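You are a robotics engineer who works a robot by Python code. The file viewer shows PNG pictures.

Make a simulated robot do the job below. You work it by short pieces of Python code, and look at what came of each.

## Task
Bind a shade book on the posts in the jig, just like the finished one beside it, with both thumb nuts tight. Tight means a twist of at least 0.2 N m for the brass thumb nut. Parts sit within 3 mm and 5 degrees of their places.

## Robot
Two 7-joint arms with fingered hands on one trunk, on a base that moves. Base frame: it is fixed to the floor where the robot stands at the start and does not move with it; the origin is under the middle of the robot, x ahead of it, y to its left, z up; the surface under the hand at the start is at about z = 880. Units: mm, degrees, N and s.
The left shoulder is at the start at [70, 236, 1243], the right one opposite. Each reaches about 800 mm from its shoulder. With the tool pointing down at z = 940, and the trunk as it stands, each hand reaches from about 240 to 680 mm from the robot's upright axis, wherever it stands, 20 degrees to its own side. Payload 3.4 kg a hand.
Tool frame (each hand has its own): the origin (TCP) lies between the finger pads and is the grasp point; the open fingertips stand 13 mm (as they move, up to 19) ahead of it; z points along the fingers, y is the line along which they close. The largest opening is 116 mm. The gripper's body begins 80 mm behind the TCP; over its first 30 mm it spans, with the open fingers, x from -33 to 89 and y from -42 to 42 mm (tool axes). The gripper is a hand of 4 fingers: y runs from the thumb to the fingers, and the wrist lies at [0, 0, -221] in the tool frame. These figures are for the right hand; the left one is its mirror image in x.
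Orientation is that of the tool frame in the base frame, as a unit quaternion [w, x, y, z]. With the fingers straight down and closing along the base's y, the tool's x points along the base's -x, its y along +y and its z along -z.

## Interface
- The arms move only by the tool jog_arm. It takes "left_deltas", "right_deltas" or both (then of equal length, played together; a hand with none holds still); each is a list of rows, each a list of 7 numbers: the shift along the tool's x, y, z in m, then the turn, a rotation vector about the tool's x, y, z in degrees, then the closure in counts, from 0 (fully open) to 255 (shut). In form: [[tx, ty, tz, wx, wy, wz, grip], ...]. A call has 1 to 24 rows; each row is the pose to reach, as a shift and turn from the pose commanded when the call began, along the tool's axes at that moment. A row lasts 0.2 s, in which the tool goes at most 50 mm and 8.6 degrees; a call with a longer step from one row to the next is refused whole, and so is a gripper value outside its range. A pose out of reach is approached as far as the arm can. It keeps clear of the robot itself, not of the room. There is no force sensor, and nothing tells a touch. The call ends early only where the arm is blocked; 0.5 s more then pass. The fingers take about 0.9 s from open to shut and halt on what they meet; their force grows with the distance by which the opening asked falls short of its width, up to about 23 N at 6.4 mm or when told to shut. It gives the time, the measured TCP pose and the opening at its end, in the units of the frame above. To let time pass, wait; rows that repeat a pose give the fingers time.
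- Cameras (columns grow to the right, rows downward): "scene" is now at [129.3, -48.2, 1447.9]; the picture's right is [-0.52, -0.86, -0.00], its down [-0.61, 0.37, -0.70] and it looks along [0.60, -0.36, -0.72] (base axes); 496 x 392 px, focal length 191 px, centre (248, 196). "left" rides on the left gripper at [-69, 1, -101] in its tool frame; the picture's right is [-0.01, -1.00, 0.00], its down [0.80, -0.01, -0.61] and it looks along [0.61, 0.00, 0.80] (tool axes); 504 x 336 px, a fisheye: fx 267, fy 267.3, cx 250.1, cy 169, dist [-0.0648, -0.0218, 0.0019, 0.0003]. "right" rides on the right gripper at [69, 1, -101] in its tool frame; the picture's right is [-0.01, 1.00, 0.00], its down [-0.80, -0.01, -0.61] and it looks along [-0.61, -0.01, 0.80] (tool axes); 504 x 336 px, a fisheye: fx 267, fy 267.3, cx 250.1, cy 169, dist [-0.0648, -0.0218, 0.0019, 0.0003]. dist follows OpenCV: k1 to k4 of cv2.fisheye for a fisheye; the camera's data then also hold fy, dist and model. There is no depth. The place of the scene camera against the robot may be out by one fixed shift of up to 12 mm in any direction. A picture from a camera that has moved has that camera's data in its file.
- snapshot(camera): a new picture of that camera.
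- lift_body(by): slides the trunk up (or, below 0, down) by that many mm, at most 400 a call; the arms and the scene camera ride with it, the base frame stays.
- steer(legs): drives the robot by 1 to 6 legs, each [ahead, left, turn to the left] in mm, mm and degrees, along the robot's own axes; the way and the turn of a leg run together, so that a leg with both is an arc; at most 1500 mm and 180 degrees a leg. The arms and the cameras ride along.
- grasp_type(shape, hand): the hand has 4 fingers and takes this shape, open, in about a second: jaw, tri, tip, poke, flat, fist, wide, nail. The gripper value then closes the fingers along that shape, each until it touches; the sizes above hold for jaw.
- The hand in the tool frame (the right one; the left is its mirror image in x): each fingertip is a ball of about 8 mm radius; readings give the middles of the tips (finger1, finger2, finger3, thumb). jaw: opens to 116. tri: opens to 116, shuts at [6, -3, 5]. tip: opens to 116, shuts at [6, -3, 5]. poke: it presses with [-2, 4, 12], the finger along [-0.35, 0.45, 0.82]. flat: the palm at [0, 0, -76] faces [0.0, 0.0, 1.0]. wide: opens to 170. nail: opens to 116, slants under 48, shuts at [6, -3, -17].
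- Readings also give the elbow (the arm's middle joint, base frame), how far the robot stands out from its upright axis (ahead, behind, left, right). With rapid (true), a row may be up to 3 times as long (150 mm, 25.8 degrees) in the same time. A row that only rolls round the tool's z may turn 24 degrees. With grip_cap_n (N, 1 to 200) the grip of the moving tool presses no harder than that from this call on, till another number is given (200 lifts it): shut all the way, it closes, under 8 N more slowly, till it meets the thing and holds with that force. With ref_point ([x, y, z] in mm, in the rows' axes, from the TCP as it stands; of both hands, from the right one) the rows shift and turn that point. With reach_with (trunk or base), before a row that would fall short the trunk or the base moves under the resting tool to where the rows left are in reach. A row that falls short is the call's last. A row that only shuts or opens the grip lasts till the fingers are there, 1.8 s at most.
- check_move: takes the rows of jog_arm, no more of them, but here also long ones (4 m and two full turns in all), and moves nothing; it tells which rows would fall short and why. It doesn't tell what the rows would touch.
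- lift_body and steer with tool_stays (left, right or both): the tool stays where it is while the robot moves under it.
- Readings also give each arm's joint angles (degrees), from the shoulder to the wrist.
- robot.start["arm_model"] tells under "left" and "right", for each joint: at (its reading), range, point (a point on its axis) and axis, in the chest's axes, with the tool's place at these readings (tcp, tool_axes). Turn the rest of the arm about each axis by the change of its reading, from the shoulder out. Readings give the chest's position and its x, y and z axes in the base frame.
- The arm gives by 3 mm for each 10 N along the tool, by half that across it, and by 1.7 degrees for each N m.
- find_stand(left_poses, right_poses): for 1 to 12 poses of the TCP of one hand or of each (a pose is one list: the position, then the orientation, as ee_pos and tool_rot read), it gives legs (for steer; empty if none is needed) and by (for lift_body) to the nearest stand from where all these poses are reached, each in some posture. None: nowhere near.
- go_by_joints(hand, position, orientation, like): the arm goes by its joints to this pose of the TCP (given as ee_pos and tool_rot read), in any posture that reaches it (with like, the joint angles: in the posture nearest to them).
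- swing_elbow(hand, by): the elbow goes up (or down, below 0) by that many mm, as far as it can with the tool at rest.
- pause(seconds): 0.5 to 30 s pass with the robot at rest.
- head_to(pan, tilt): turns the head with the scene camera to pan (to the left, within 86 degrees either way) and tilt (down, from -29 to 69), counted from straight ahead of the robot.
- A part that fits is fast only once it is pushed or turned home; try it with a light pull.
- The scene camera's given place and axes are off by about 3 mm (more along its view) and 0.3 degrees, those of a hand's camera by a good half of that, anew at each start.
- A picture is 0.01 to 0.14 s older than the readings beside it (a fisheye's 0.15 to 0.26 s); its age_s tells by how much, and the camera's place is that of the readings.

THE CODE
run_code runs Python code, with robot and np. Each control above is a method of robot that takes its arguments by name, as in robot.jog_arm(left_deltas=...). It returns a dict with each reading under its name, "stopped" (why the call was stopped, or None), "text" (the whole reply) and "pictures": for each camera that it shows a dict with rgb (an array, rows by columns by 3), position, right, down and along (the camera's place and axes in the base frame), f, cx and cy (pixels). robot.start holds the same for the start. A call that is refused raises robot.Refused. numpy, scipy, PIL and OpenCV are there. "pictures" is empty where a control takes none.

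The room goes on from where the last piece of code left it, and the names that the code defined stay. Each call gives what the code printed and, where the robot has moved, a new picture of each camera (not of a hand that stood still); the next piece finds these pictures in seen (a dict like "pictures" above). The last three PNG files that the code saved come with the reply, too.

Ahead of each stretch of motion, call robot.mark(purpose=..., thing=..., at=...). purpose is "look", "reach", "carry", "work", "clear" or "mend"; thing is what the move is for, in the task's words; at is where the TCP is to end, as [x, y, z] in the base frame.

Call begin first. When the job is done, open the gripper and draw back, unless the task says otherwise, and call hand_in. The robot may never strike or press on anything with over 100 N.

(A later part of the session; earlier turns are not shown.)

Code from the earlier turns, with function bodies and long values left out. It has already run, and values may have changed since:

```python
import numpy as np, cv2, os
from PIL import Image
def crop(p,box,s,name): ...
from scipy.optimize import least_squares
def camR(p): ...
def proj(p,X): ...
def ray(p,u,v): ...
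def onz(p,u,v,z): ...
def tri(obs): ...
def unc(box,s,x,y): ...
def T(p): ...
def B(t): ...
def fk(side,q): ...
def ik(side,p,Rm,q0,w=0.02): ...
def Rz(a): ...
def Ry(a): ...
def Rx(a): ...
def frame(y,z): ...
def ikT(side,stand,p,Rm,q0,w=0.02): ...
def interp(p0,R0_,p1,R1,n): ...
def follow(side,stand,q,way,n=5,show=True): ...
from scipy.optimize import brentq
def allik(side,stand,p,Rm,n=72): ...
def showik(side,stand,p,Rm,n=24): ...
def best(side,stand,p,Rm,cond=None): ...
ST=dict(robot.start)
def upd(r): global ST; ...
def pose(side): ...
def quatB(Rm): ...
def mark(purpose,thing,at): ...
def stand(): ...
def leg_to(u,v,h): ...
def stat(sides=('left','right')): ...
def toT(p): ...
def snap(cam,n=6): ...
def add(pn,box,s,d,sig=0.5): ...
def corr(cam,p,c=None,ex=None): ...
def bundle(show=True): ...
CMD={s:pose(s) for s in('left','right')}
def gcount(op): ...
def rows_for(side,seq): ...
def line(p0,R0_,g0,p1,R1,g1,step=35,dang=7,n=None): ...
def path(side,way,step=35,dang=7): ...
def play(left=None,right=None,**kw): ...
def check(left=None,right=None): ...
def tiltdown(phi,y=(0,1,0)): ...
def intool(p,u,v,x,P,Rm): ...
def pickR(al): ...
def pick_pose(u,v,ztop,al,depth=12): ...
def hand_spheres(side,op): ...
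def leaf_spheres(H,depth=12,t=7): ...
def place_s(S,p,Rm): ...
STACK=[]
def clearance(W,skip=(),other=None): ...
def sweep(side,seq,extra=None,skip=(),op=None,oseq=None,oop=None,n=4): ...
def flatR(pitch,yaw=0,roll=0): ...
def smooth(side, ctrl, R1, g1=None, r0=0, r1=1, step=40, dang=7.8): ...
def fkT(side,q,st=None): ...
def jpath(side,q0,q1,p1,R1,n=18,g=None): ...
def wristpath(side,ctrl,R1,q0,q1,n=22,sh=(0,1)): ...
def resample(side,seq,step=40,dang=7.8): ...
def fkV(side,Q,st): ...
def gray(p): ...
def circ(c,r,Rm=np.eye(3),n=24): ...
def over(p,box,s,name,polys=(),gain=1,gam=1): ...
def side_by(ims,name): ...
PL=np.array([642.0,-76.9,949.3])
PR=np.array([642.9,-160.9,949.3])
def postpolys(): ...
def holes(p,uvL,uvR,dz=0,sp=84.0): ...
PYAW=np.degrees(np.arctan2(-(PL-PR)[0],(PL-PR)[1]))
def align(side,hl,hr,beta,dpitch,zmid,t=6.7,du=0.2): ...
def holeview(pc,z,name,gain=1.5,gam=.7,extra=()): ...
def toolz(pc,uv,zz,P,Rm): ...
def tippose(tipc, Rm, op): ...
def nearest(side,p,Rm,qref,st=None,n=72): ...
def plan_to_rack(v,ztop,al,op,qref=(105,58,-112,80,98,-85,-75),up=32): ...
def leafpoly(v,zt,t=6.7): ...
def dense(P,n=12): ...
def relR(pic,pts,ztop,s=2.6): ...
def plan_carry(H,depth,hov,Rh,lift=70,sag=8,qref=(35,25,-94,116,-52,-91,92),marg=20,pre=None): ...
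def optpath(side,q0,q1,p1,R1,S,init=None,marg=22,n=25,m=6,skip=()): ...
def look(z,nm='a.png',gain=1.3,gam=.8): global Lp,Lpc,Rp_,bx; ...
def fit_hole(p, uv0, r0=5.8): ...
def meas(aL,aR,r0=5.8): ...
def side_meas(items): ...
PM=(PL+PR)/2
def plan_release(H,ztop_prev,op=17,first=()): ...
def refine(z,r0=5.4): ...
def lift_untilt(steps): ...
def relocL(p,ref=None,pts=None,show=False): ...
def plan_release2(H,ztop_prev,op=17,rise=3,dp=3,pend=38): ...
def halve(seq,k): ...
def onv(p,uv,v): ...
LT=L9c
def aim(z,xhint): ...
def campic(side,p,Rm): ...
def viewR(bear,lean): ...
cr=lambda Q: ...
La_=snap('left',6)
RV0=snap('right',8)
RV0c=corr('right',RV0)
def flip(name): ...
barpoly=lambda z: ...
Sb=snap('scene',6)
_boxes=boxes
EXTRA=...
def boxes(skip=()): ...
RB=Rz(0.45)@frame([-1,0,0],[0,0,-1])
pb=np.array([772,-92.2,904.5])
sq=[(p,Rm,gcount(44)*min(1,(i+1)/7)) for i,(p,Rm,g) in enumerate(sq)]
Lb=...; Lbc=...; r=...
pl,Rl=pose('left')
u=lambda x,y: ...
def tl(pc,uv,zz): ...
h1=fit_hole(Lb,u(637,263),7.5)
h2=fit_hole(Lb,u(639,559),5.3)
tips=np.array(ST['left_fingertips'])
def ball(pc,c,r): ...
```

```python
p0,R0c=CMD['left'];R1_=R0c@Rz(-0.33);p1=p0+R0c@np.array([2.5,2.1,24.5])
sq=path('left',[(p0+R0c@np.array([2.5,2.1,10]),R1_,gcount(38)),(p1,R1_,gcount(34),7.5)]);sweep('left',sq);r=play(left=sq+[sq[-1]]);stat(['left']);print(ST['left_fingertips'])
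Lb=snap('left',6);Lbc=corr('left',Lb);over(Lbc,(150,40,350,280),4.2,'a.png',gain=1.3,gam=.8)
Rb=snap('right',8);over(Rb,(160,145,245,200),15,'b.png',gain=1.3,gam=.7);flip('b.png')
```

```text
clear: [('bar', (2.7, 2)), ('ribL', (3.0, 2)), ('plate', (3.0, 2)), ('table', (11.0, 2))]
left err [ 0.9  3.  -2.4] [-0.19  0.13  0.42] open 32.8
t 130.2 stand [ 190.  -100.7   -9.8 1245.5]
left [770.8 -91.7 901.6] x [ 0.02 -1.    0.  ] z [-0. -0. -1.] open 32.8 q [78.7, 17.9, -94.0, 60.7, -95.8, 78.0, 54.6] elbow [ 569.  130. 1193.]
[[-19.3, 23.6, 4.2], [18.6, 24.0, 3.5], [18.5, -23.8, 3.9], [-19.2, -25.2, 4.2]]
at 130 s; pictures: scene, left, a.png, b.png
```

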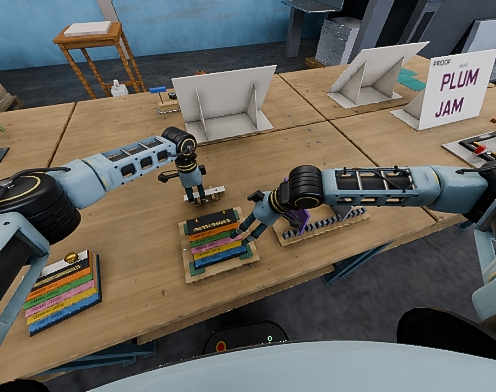

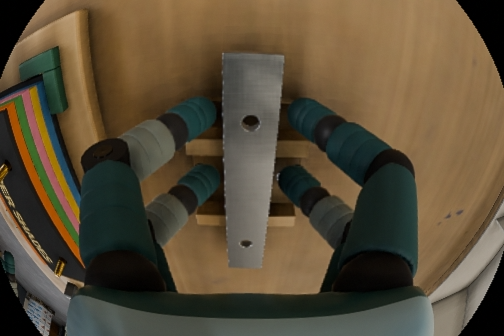

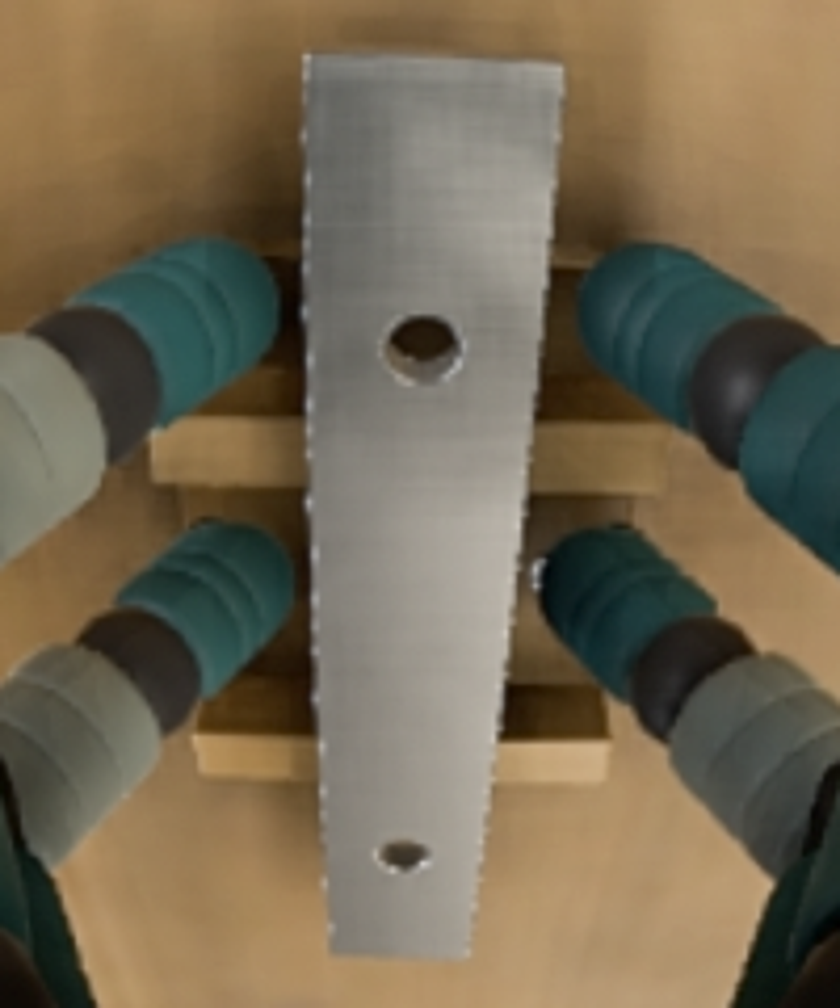

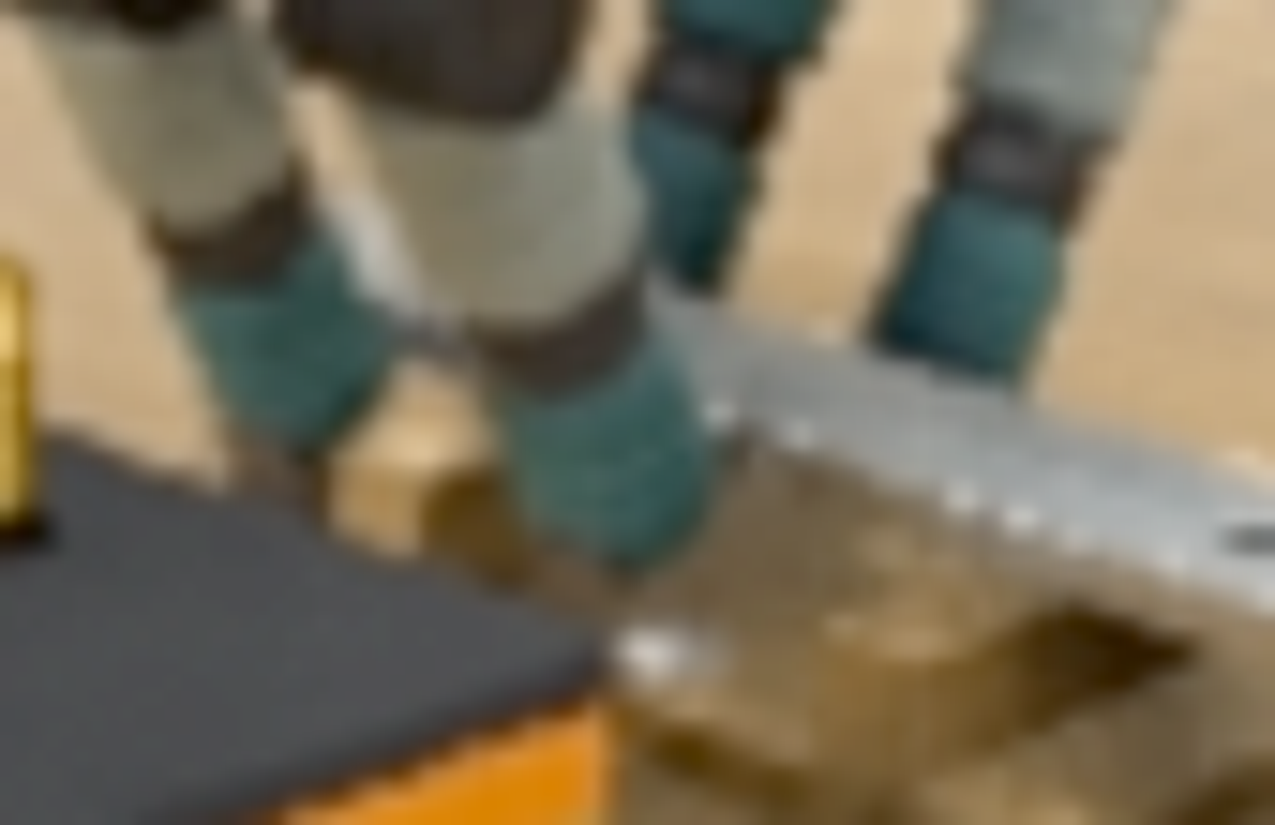

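```python
u=lambda x,y:unc((150,40),4.2,x,y)
for nm,a,b,L in[('holes',u(421,348),u(402,855),84),('ends',u(435,58),u(401,956),146)]:
    zz=brentq(lambda z:np.linalg.norm(tl(Lbc,a,z)-tl(Lbc,b,z))-L,-20,60);print(nm,tl(Lbc,a,zz),tl(Lbc,b,zz))
# right camera: fit its pose to the posts and the bar, then see where the near tips are
def fitcam(pc,X,uv,sig=.3):
    f=lambda x:np.r_[((proj(corr('right',pc,np.zeros(6),x),X)-uv)/sig).ravel(),x/np.array([2.5,2.5,2.5,.3,.3,.3])]
    r=least_squares(f,np.zeros(6));print('fit',r.x.round(2),(r.fun[:-6]*sig).round(2));return corr('right',pc,np.zeros(6),r.x)
def ufl(box,s,x,y): return unc(box,s,(box[2]-box[0])*s-1-x,(box[3]-box[1])*s-1-y)
bA=(120,120,350,220);bB=(125,130,245,195)
Xk=np.array([PL,PR,[771.9,-75.8,901],[772.6,-159.9,901],[759.7,-44.6,901],[760.8,-190.5,901],[784.6,-190.4,901]])
uvk=np.array([ufl(bA,6,306,118),ufl(bA,6,622,223),ufl(bB,11,365,155),ufl(bB,11,921,340),ufl(bB,11,120,135),ufl(bB,11,1108,462),ufl(bB,11,1215,397)])
RVc=fitcam(RV0c,Xk,uvk)
print('title top at posts',[ (lambda d,P:RVc['position'][2]+d[2]*np.linalg.norm(P[:2]-RVc['position'][:2])/np.linalg.norm(d[:2]))(ray(RVc,*ufl(bA,6,*xy)),P) for xy,P in(((309,200),PL),((624,332),PR))])
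Rb2=dict(RVc);Rb2['rgb']=Rb['rgb'];pl,Rl=pose('left')
bc=np.array([772.25,-117.85,901]);off=bc-(pl+Rl@np.array([26,0,1.5]));print(off)
over(Rb2,(160,145,245,200),15,'b.png',[(ball(Rb2,pl+Rl@t+off,7.5),'red') for t in np.array(ST['left_fingertips'])]+[(barpoly(901),'yellow')],gain=1.3,gam=.7);flip('b.png')
```

```text
holes [-16.45  -1.59   0.1 ] [67.53  0.44  0.1 ]
ends [-46.79  -2.57   1.1 ] [99.17  0.73  1.1 ]
fit [-1.02 -4.78 -1.9   0.27 -0.24  0.28] [-0.    0.   -0.05 -0.23  0.44 -0.69 -0.32 -0.47  0.06  0.98 -0.07  0.54 -0.01 -0.05]
title top at posts [np.float64(933.2002724485756), np.float64(932.9663712401467)]
[ 0.92 -0.17  0.81]
at 130 s; pictures: b.png
```

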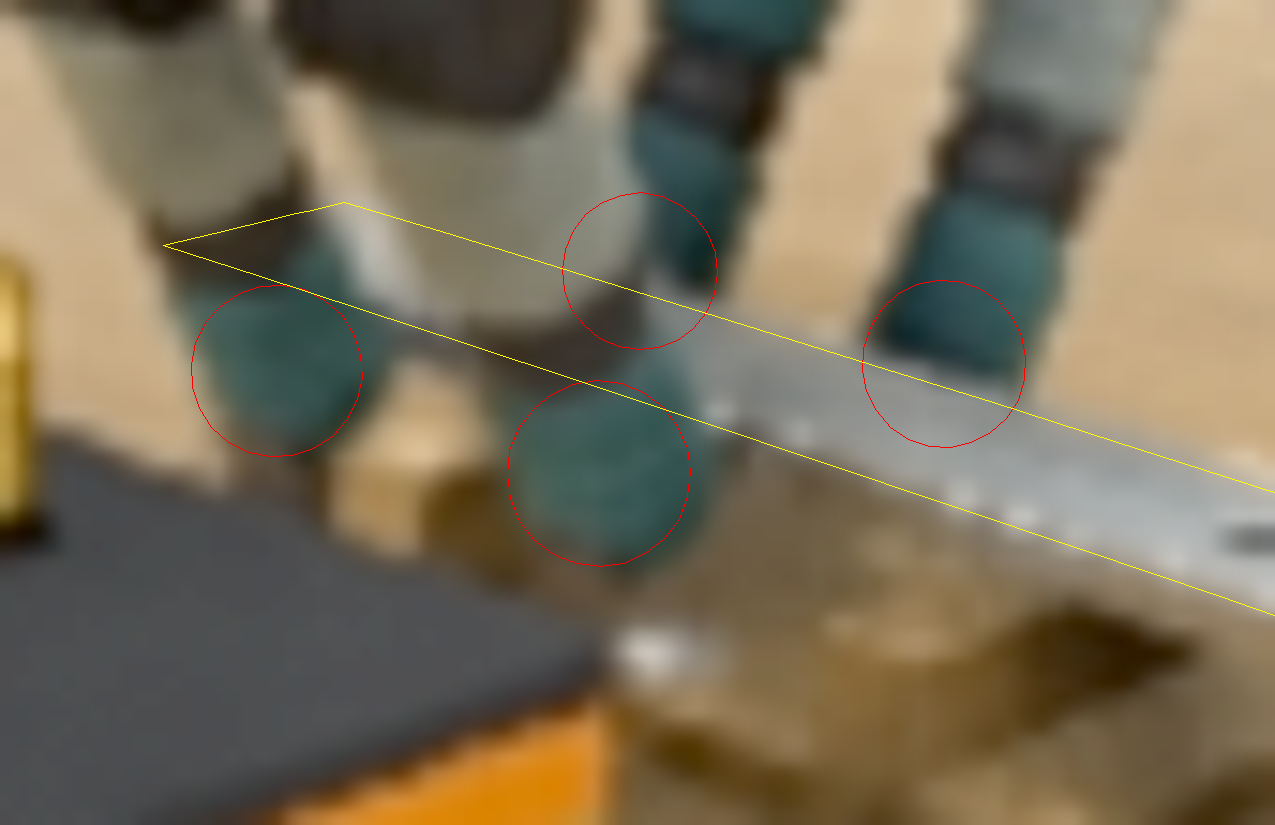

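```python
p0,R0c=CMD['left'];p1=p0+[0,0,1.2]
r=play(left=[(p1,R0c,gcount(34)),(p1,R0c,255)],grip_cap_n=14);print(ST['left_fingertips'])
Lb1=snap('left',4)
mark('carry','metal bar',(642,-93,945))
r=play(left=path('left',[(p1+[0,0,16],None,None,8)]));stat(['left']);print(ST['left_fingertips'])
Lb=snap('left',6);Lbc=corr('left',Lb)
side_by([over(Lb1,(150,40,350,280),3.4,None,gain=1.3,gam=.8),over(Lb,(150,40,350,280),3.4,None,gain=1.3,gam=.8)],'a.png')
Rb=snap('right',8);over(Rb,(125,140,245,215),11,'b.png',gain=1.3,gam=.7);flip('b.png')
```

```text
left err [ 1.3  2.7 -3.3] [-0.25  0.03  0.42] open 18.9
[[-19.6, 19.1, 5.4], [19.3, 18.8, 3.0], [19.3, -16.2, 4.2], [-19.6, -15.6, 4.5]]
left err [ 2.2  3.4 -0.2] [ 0.   -0.    0.26] open 19.4
t 132.5 stand [ 190.  -100.7   -9.8 1245.5]
left [772.2 -91.4 921. ] x [ 0.02 -1.    0.  ] z [ 0.  0. -1.] open 19.4 q [80.2, 18.7, -93.4, 62.2, -95.3, 79.7, 55.1] elbow [ 569.  136. 1200.]
[[-19.6, 19.1, 5.4], [19.3, 18.8, 3.0], [19.3, -16.2, 4.2], [-19.6, -15.6, 4.5]]
at 132 s; pictures: scene, left, a.png, b.png
```

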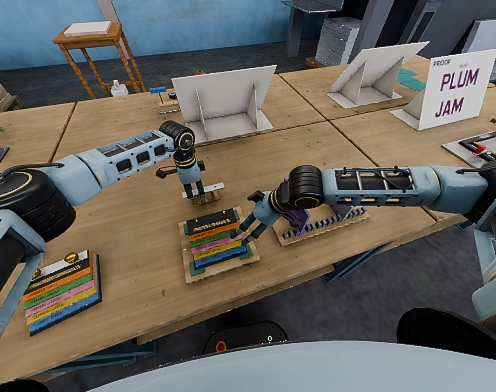

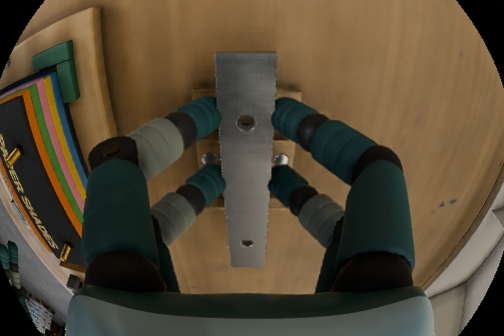

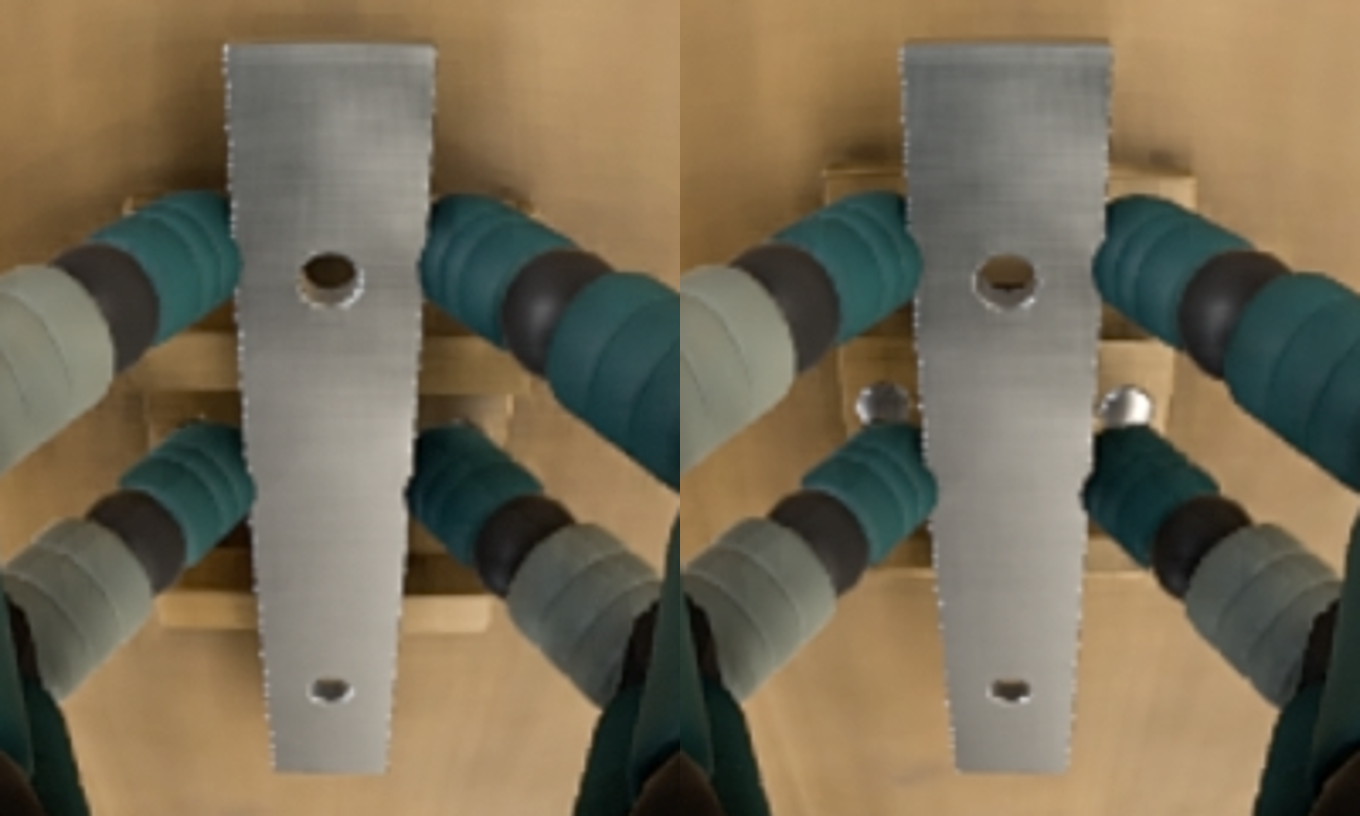

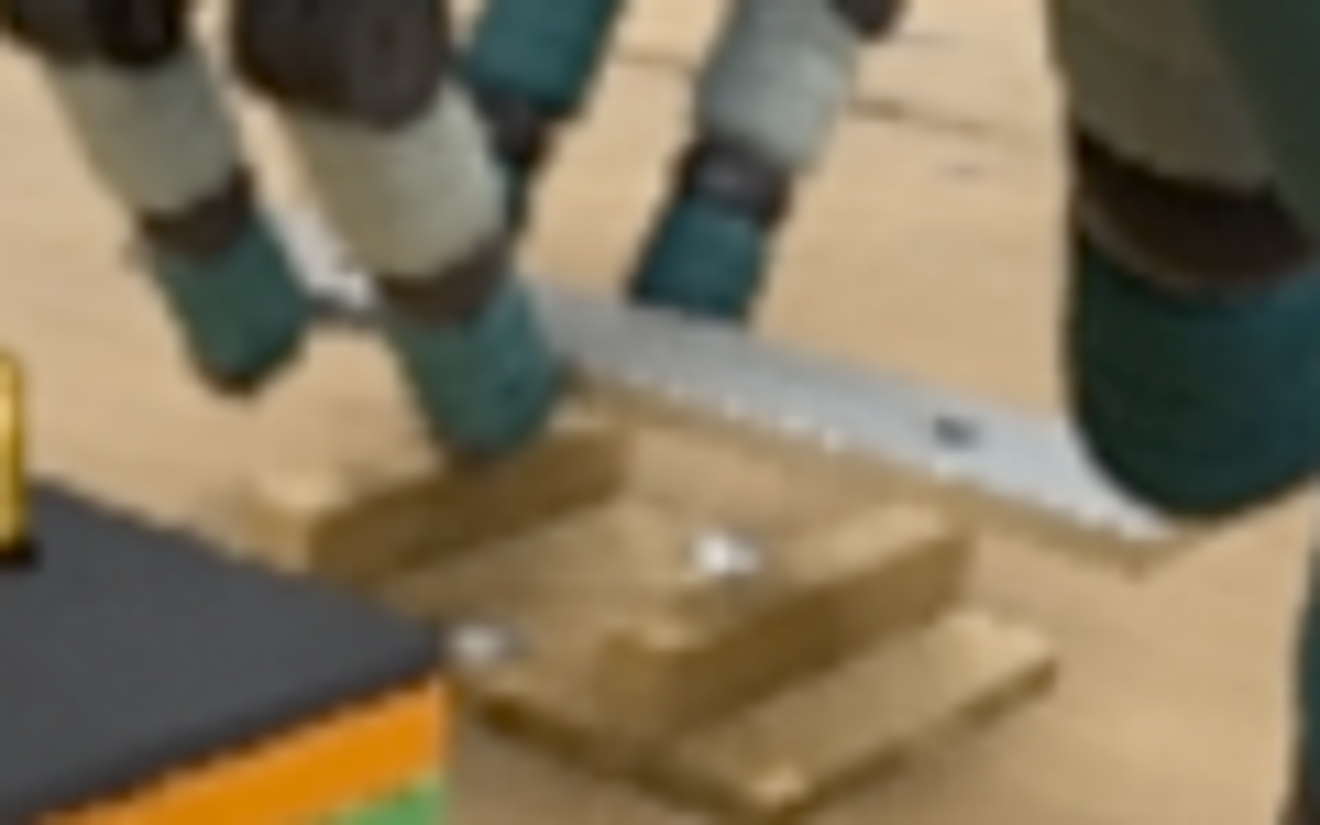

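```python
EXTRA.pop('bar');STACK[-1]=(50.5,3,933)
u=lambda x,y:unc((150,40),3.4,x,y)
h1=u(328,282);h2=u(330,690)
zz=brentq(lambda z:np.linalg.norm(tl(Lbc,h1,z)-tl(Lbc,h2,z))-84,-20,60);HB=[tl(Lbc,h1,zz),tl(Lbc,h2,zz)];print(HB)
yawT=np.degrees(np.arctan2(*(HB[1]-HB[0])[[1,0]]))
Rt=Rz(PYAW)@frame([-1,0,0],[0,0,-1])@Rz(-yawT);pt=np.array([PM[0],PM[1],947.7+9+3])-Rt@((HB[0]+HB[1])/2)
pt=pt-np.array([1.5,3,-1.5])*0.7;print(pt,yawT)
p0=CMD['left'][0]
sq=smooth('left',[(p0[0],p0[1],985),(690,pt[1],975),pt],Rt,step=25)
barS=np.array([[x,y,2,2] for x in np.linspace(-46,99,20) for y in(-10,0,10)],float);sweep('left',sq,barS,op=20);r=check(left=sq)
if 'every row is in reach' in r['text']:
    r=play(left=sq+[sq[-1]]);stat(['left'])
    Lb=snap('left',6);Lbc=corr('left',Lb);over(Lbc,(0,0,504,336),2.6,'a.png',[(circ([*P[:2],z],3),'red') for P in(PL,PR) for z in(947.7,933)],gain=1.3,gam=.8)
    Rb=snap('right',8);Rb2=dict(RVc);Rb2['rgb']=Rb['rgb'];over(Rb2,(200,150,350,240),9,'b.png',[(circ([*P[:2],z],3),'red') for P in(PL,PR) for z in(947.7,)],gain=1.3,gam=.7);flip('b.png')
```

```text
[array([-15.35,   0.36,   3.69]), array([68.65, -0.21,  3.69])]
[641.37 -94.35 964.44] -0.38492559060132797
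clear: [('pL', (4.3, 6)), ('pR', (10.4, 6)), ('st5', (18.4, 6)), ('ribL', (19.8, 0))]
every row is in reach
left fingertips at the last pose, as now bent (base frame): [[554.0, -296.0, 958.0], [541.0, -331.0, 959.0], [573.0, -344.0, 959.0], [586.0, -308.0, 959.0]]
left err [-0.   1.4 -0.2] [-0.06 -0.09  0.39] open 19.5
t 134.3 stand [ 190.  -100.7   -9.8 1242.7]
left [641.4 -93.  964.2] x [ 0.01 -1.    0.  ] z [ 0. -0. -1.] open 19.5 q [85.5, 32.9, -94.8, 103.4, -95.8, 83.6, 81.5] elbow [ 563.  199. 1220.]
at 134 s; pictures: scene, left, a.png, b.png
```

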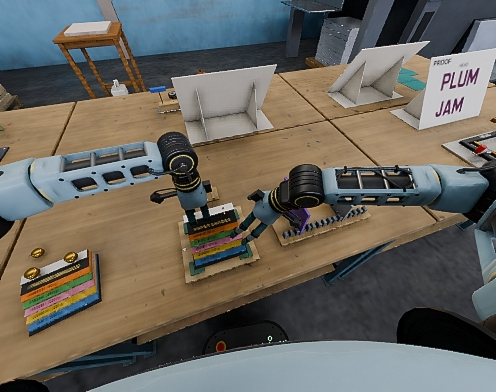

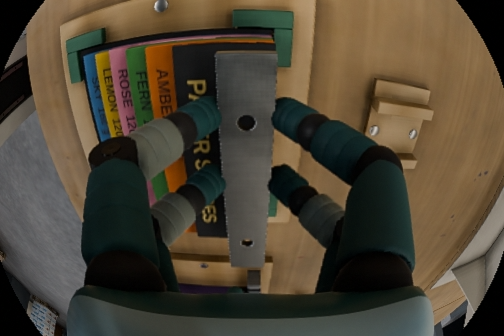

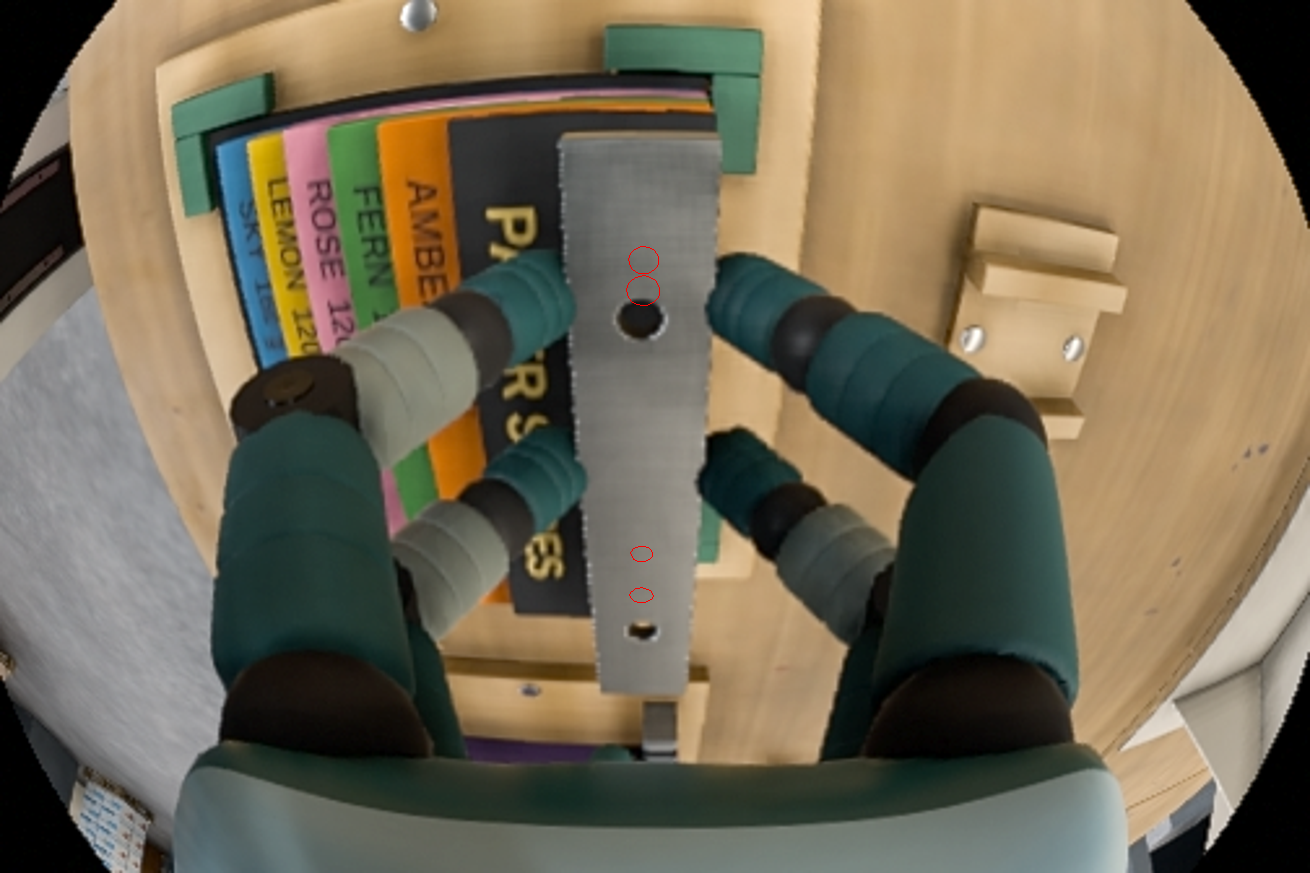

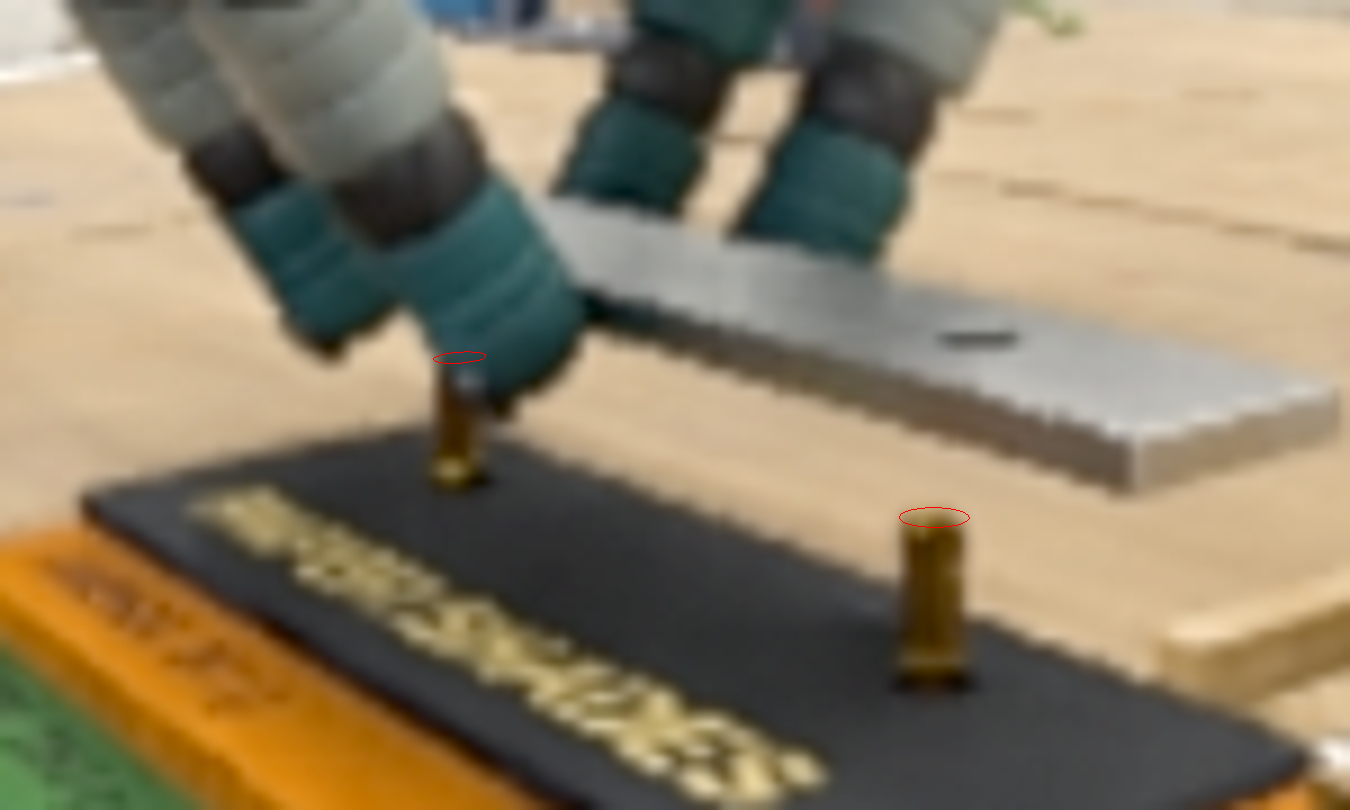

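```python
from scipy.ndimage import map_coordinates
def hpf(q):
    a=np.log(gray(q).astype(np.float32)+12);return cv2.GaussianBlur(a,(0,0),0.6)
def ortho(pc,img,X,half,res):
    g=np.arange(-half,half+1e-6,res);a,b=np.meshgrid(g,g,indexing='ij');P=np.c_[X[0]+a.ravel(),X[1]+b.ravel(),np.full(a.size,X[2])]
    uv=proj(pc,P);return map_coordinates(img,[uv[:,1],uv[:,0]],order=3,mode='nearest').reshape(a.shape).astype(np.float32)
def reloc2(cam,pic,ref,X,half=5,srch=6,thr=0.75,show=True,sig=(2.5,.3)):
    pc=corr(cam,pic);a=hpf(ref);b=hpf(pic);obs=[];res=0.2
    for P in X:
        uv=proj(pc,P)[0]
        if not(8<uv[0]<496 and 6<uv[1]<330): continue
        t=ortho(ref,a,P,half,res);w=ortho(pc,b,P,half+srch,res);m=cv2.matchTemplate(w,t,cv2.TM_CCOEFF_NORMED);i,j=np.unravel_index(m.argmax(),m.shape)
        d=np.array([i*res-srch,j*res-srch,0])
        if show==2: print(np.round(P,1),d[:2].round(1),round(float(m.max()),2))
        if m.max()>thr: obs.append((P,proj(pc,P+d)[0]))
    Xs=np.array([o[0] for o in obs]);uv=np.array([o[1] for o in obs])
    f=lambda x:np.r_[((proj(corr(cam,pic,None,x),Xs)-uv)/0.4).ravel(),x/np.array([sig[0]]*3+[sig[1]]*3)]
    r=least_squares(f,np.zeros(6),loss='cauchy')
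    if show: print('reloc2',len(obs),r.x.round(2),'res px',np.abs(r.fun[:-6]*.4).reshape(-1,2).max(1).round(1))
    return corr(cam,pic,None,r.x)
c4=lambda x,y,z:onz(LT,*unc((110,130),4,x,y),z)
FT=[c4(x,470,933) for x in(300,345,400,450,500,570,620,670,730,790,840)]
FG=[c4(163,152,897),c4(330,152,897),c4(208,152,897),c4(810,155,897),c4(973,157,897),c4(927,157,897),c4(104,78,890),c4(1031,87,890),c4(178,483,891.5)]
FC=[c4(219,516,933),c4(922,520,933),c4(183,274,933),c4(962,276,933)]
print(np.array(FC))
Lbr=reloc2('left',Lb,LT,FT+FG+FC,show=2)
h1f=fit_hole(Lb,h1,8)[0];print(h1,h1f)
hl,hr=holes(Lbr,unc((0,0),2.6,641,318),unc((0,0),2.6,642,631));print(hl,hr)
print('right cam',proj(RVc,hr),ufl((200,150,350,240),9,978,339))
over(Lbr,(205,90,290,260),6,'a.png',[(circ(h,4),'red') for h in(hl,hr)],gain=1.3,gam=.8)
```

```text
[[ 604.32  -48.79  933.  ]
 [ 605.11 -190.57  933.  ]
 [ 656.13  -47.57  933.  ]
 [ 657.83 -190.54  933.  ]]
[616.9 -67.2 933. ] [-1.2 -0.2] 0.87
[617.6 -76.2 933. ] [-1.2  0.6] 0.65
[618.3 -86.9 933. ] [-1.4 -2.6] 0.52
[618.8 -96.5 933. ] [-1.4 -6. ] 0.58
[ 619.1 -105.9  933. ] [-1.4  0.6] 0.94
[ 619.4 -118.9  933. ] [-1.2  1. ] 0.75
[ 619.5 -128.3  933. ] [1.8 5.2] 0.46
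[ 619.4 -137.7  933. ] [ 1.4 -6. ] 0.45
[ 619.2 -149.2  933. ] [-1.2 -3. ] 0.57
[ 618.8 -160.9  933. ] [-1.2  1.2] 0.87
[ 618.3 -171.   933. ] [-1.4  1.4] 0.98
[671. -31. 897.] [-2.8  1.4] 0.98
[671.6 -68.8 897. ] [-2.6  2. ] 0.98
[671.2 -41.6 897. ] [-2.6 -6. ] 0.97
[ 672.5 -168.   897. ] [ 1.6 -0.6] 0.83
[ 672.7 -205.3  897. ] [-2.4  6. ] 0.76
[ 672.5 -194.3  897. ] [-3.6  1. ] 0.98
[ 687.5 -221.7  890. ] [-2.6  2. ] 0.94
[604.3 -48.8 933. ] [-0.8  1. ] 0.95
[ 605.1 -190.6  933. ] [-1.2  1.6] 0.75
[656.1 -47.6 933. ] [5.8 3.6] 0.64
[ 657.8 -190.5  933. ] [0.8 0.4] 0.36
reloc2 13 [ 1.2   0.38  3.23  0.3  -0.29 -0.07] res px [0.1 0.2 0.3 0.2 0.2 3.6 3.4 7.6 4.5 3.4 1.5 0.3 2.9]
(246.11764705882354, 122.58823529411765) [246.39 122.42]
[643.47 -75.76 962.09] [ 644.8  -159.75  962.09]
right cam [[244.72 200.82]] (240.77777777777777, 201.77777777777777)
at 134 s; pictures: a.png
```

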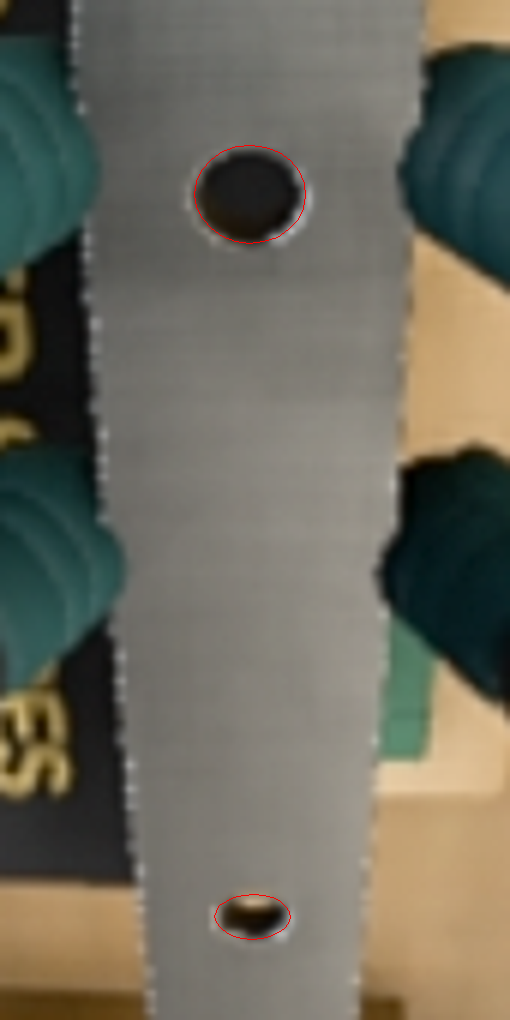

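```python
def nudge(side,d,yaw=0,piv=None):
    p,Rm=CMD[side];piv=p if piv is None else np.array(piv,float);D=Rz(yaw);return piv+D@(p-piv)+np.array(d,float),D@Rm
p1,R1_=nudge('left',(-0.9,2.2,-6.3),-0.5,(642,-77,960))
r=play(left=path('left',[(p1,R1_,None,4)])+[(p1,R1_,255)])
def barlook():
    global Lb,Lbc,Rb,Rb2
    Lb=snap('left',8);Lbc=corr('left',Lb);over(Lbc,(226,100,266,140),24,'a.png',gain=1.8,gam=.7)
    Rb=snap('right',8);Rb2=dict(RVc);Rb2['rgb']=Rb['rgb'];over(Rb2,(200,150,350,240),9,'b.png',[(circ([*P[:2],z],3),'red') for P in(PL,PR) for z in(947.7,)]+[(np.array([PR+[0,0,14],PR-[0,0,15]]),'cyan')],gain=1.3,gam=.7);flip('b.png')
barlook()
```

```text
left err [ 1.1  1.8 -2.1] [ 0.03 -0.16  0.39] open 19.5
at 135 s; pictures: scene, left, a.png, b.png
```

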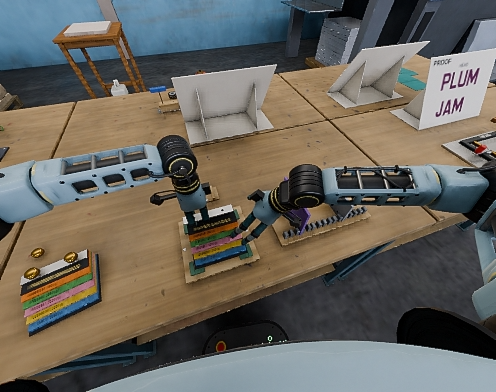

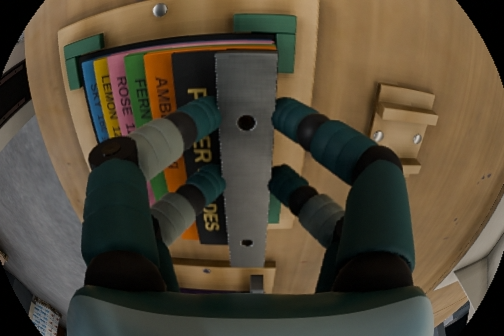

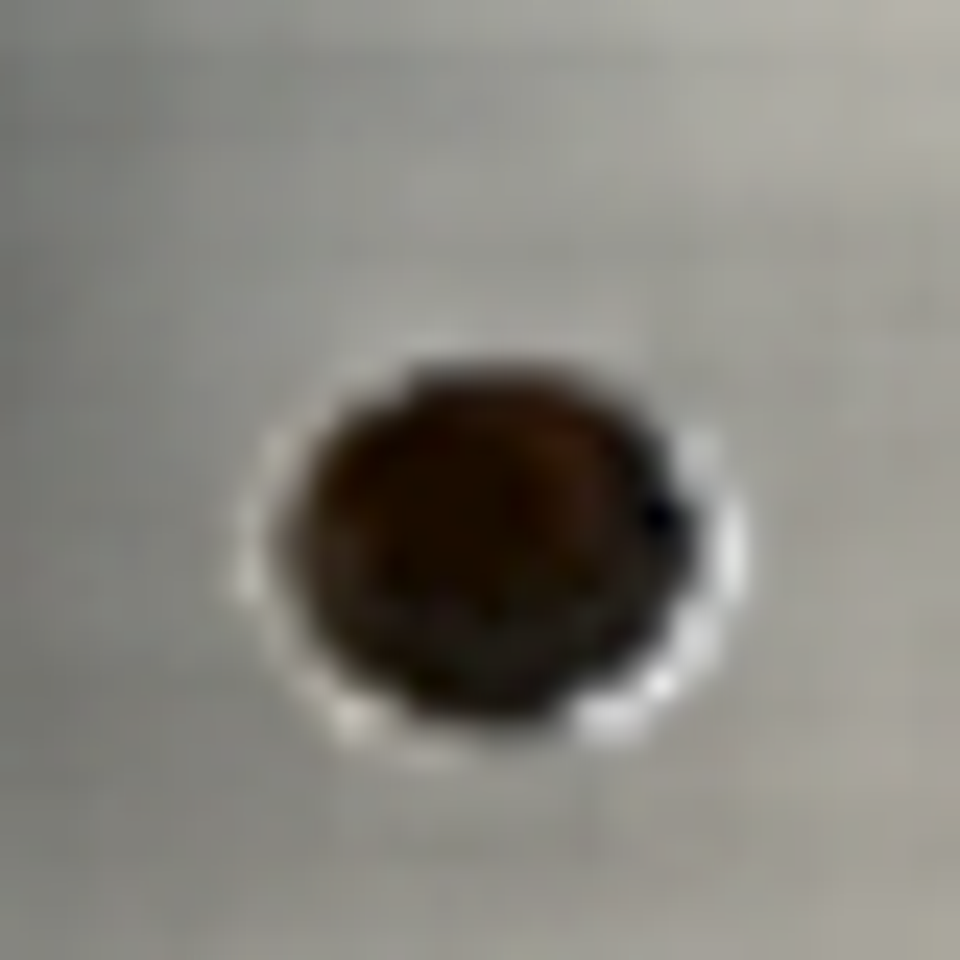

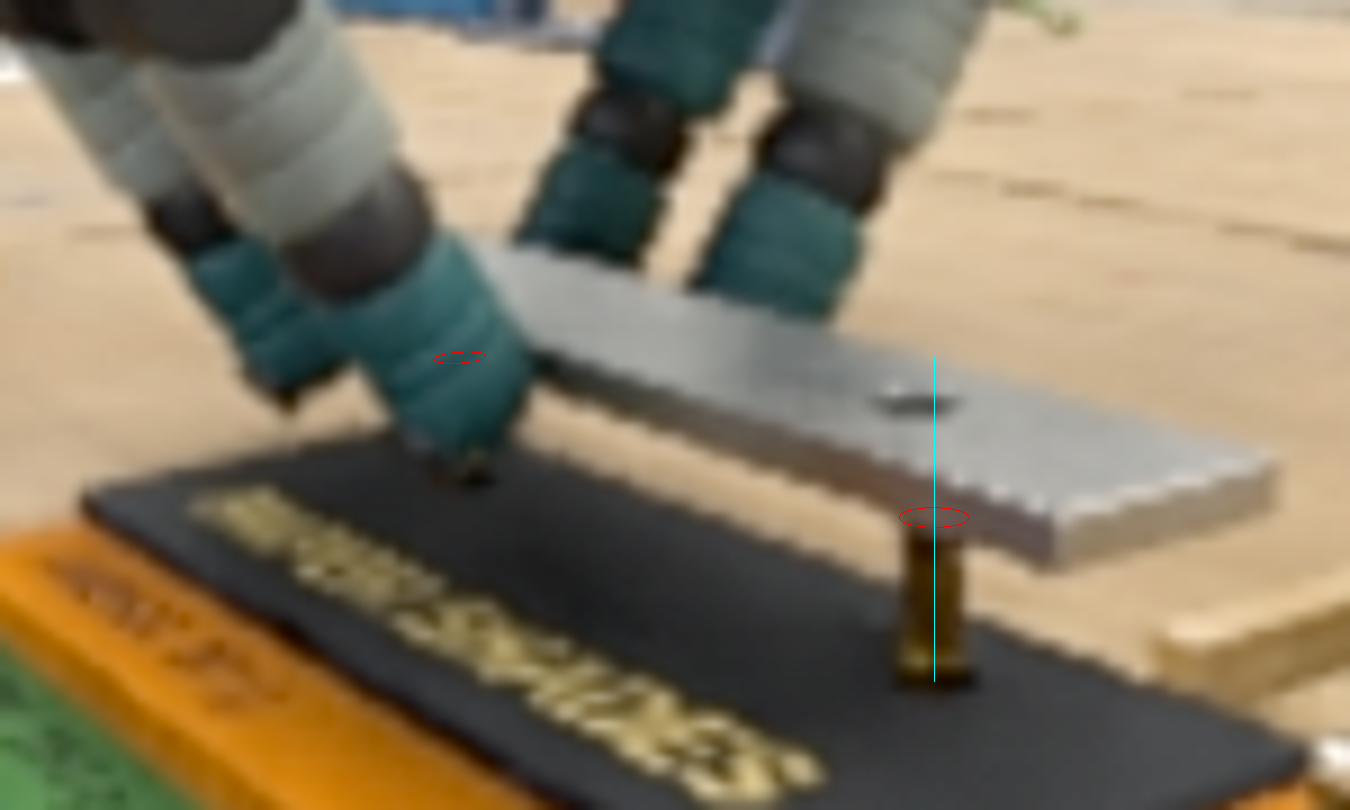

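```python
Lb=snap('left',24);Lbc=corr('left',Lb)
side_by([over(Lbc,(232,108,262,138),22,None,gain=5,gam=.8),over(Lbc,(232,228,262,258),22,None,gain=2.5,gam=.8)],'a.png')
FTv=[FT[i] for i in(0,4,5,9,10)]+[FC[0]]
Lbr=reloc2('left',Lb,LT,FTv,show=2,srch=5)
hl,hr=holes(Lbr,unc((226,100),24,492,555),(247.0,242.6));print(hl,hr)
bx_=(200,150,350,240)
print('right cam',proj(RVc,hr),ufl(bx_,9,917,402))
d=ray(RVc,*ufl(bx_,9,917,402))
for V_ in(-163,-161,-159,-157): print(RVc['position']+d*(V_-RVc['position'][1])/d[1])
# bar's right end corners in the right camera
for z in(956,957,958): print(z,[onz(RVc,*ufl(bx_,9,*xy),z).round(1) for xy in[(917,402),(1058,520),(1275,458)]])
```

```text
[616.9 -67.2 933. ] [-2.  0.] 0.83
[ 619.1 -105.9  933. ] [-2.   0.4] 0.97
[ 619.4 -118.9  933. ] [0.2 2.6] 0.65
[ 618.8 -160.9  933. ] [-2.2  0.8] 0.95
[ 618.3 -171.   933. ] [-2.2  0.6] 0.97
[604.3 -48.8 933. ] [-1.4  1. ] 0.96
reloc2 5 [ 1.88  0.26  1.01  0.05 -0.02  0.18] res px [0.3 0.1 0.1 0.1 2. ]
[642.18 -73.54 955.91] [ 643.41 -157.53  955.91]
right cam [[247.94 193.26]] (247.55555555555554, 194.77777777777777)
[ 639.4  -163.    958.77]
[ 641.   -161.    958.14]
[ 642.61 -159.    957.51]
[ 644.22 -157.    956.89]
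956 [array([ 646.5, -154.2,  956. ]), array([ 631.7, -189. ,  956. ]), array([ 657.5, -186.8,  956. ])]
957 [array([ 643.9, -157.4,  957. ]), array([ 629.5, -191.5,  957. ]), array([ 654.7, -189.4,  957. ])]
958 [array([ 641.4, -160.6,  958. ]), array([ 627.2, -194. ,  958. ]), array([ 651.9, -191.9,  958. ])]
at 135 s; pictures: a.png
```

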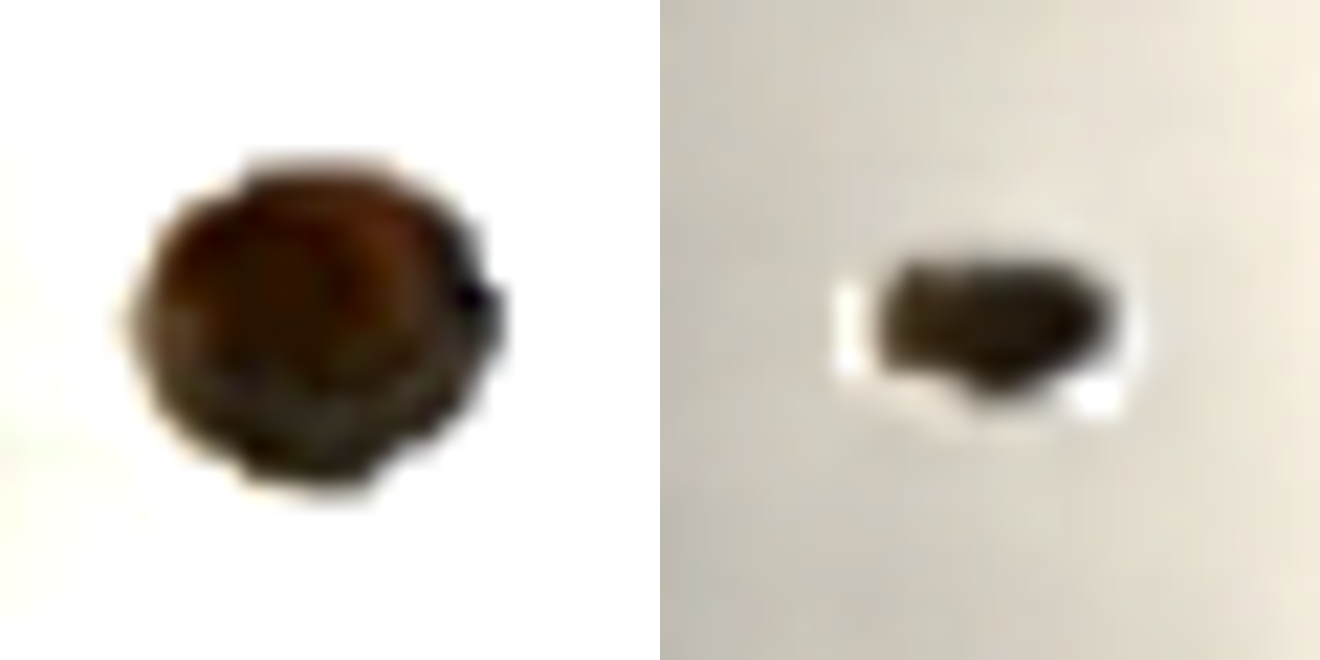

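```python
p1,R1_=nudge('left',(-0.25,-2.4,-3.3))
r=play(left=[(p1,R1_,255)]*2);barlook()
Lb=snap('left',16);over(corr('left',Lb),(232,108,262,138),26,'a.png',gain=5,gam=.8)
Lbr=reloc2('left',Lb,LT,FTv,srch=5);print(holes(Lbr,unc((226,100),24,492,555),(247.0,242.6)))
```

```text
left err [2.3 4.  0.4] [ 0.03 -0.16  0.48] open 19.6
reloc2 5 [-0.28 -0.11  0.56 -0.04  0.04  0.25] res px [1.4 0.5 0.1 0.2 0.7]
(array([641.58, -74.55, 952.05]), array([ 642.87, -158.54,  952.05]))
at 136 s; pictures: scene, b.png, a.png
```

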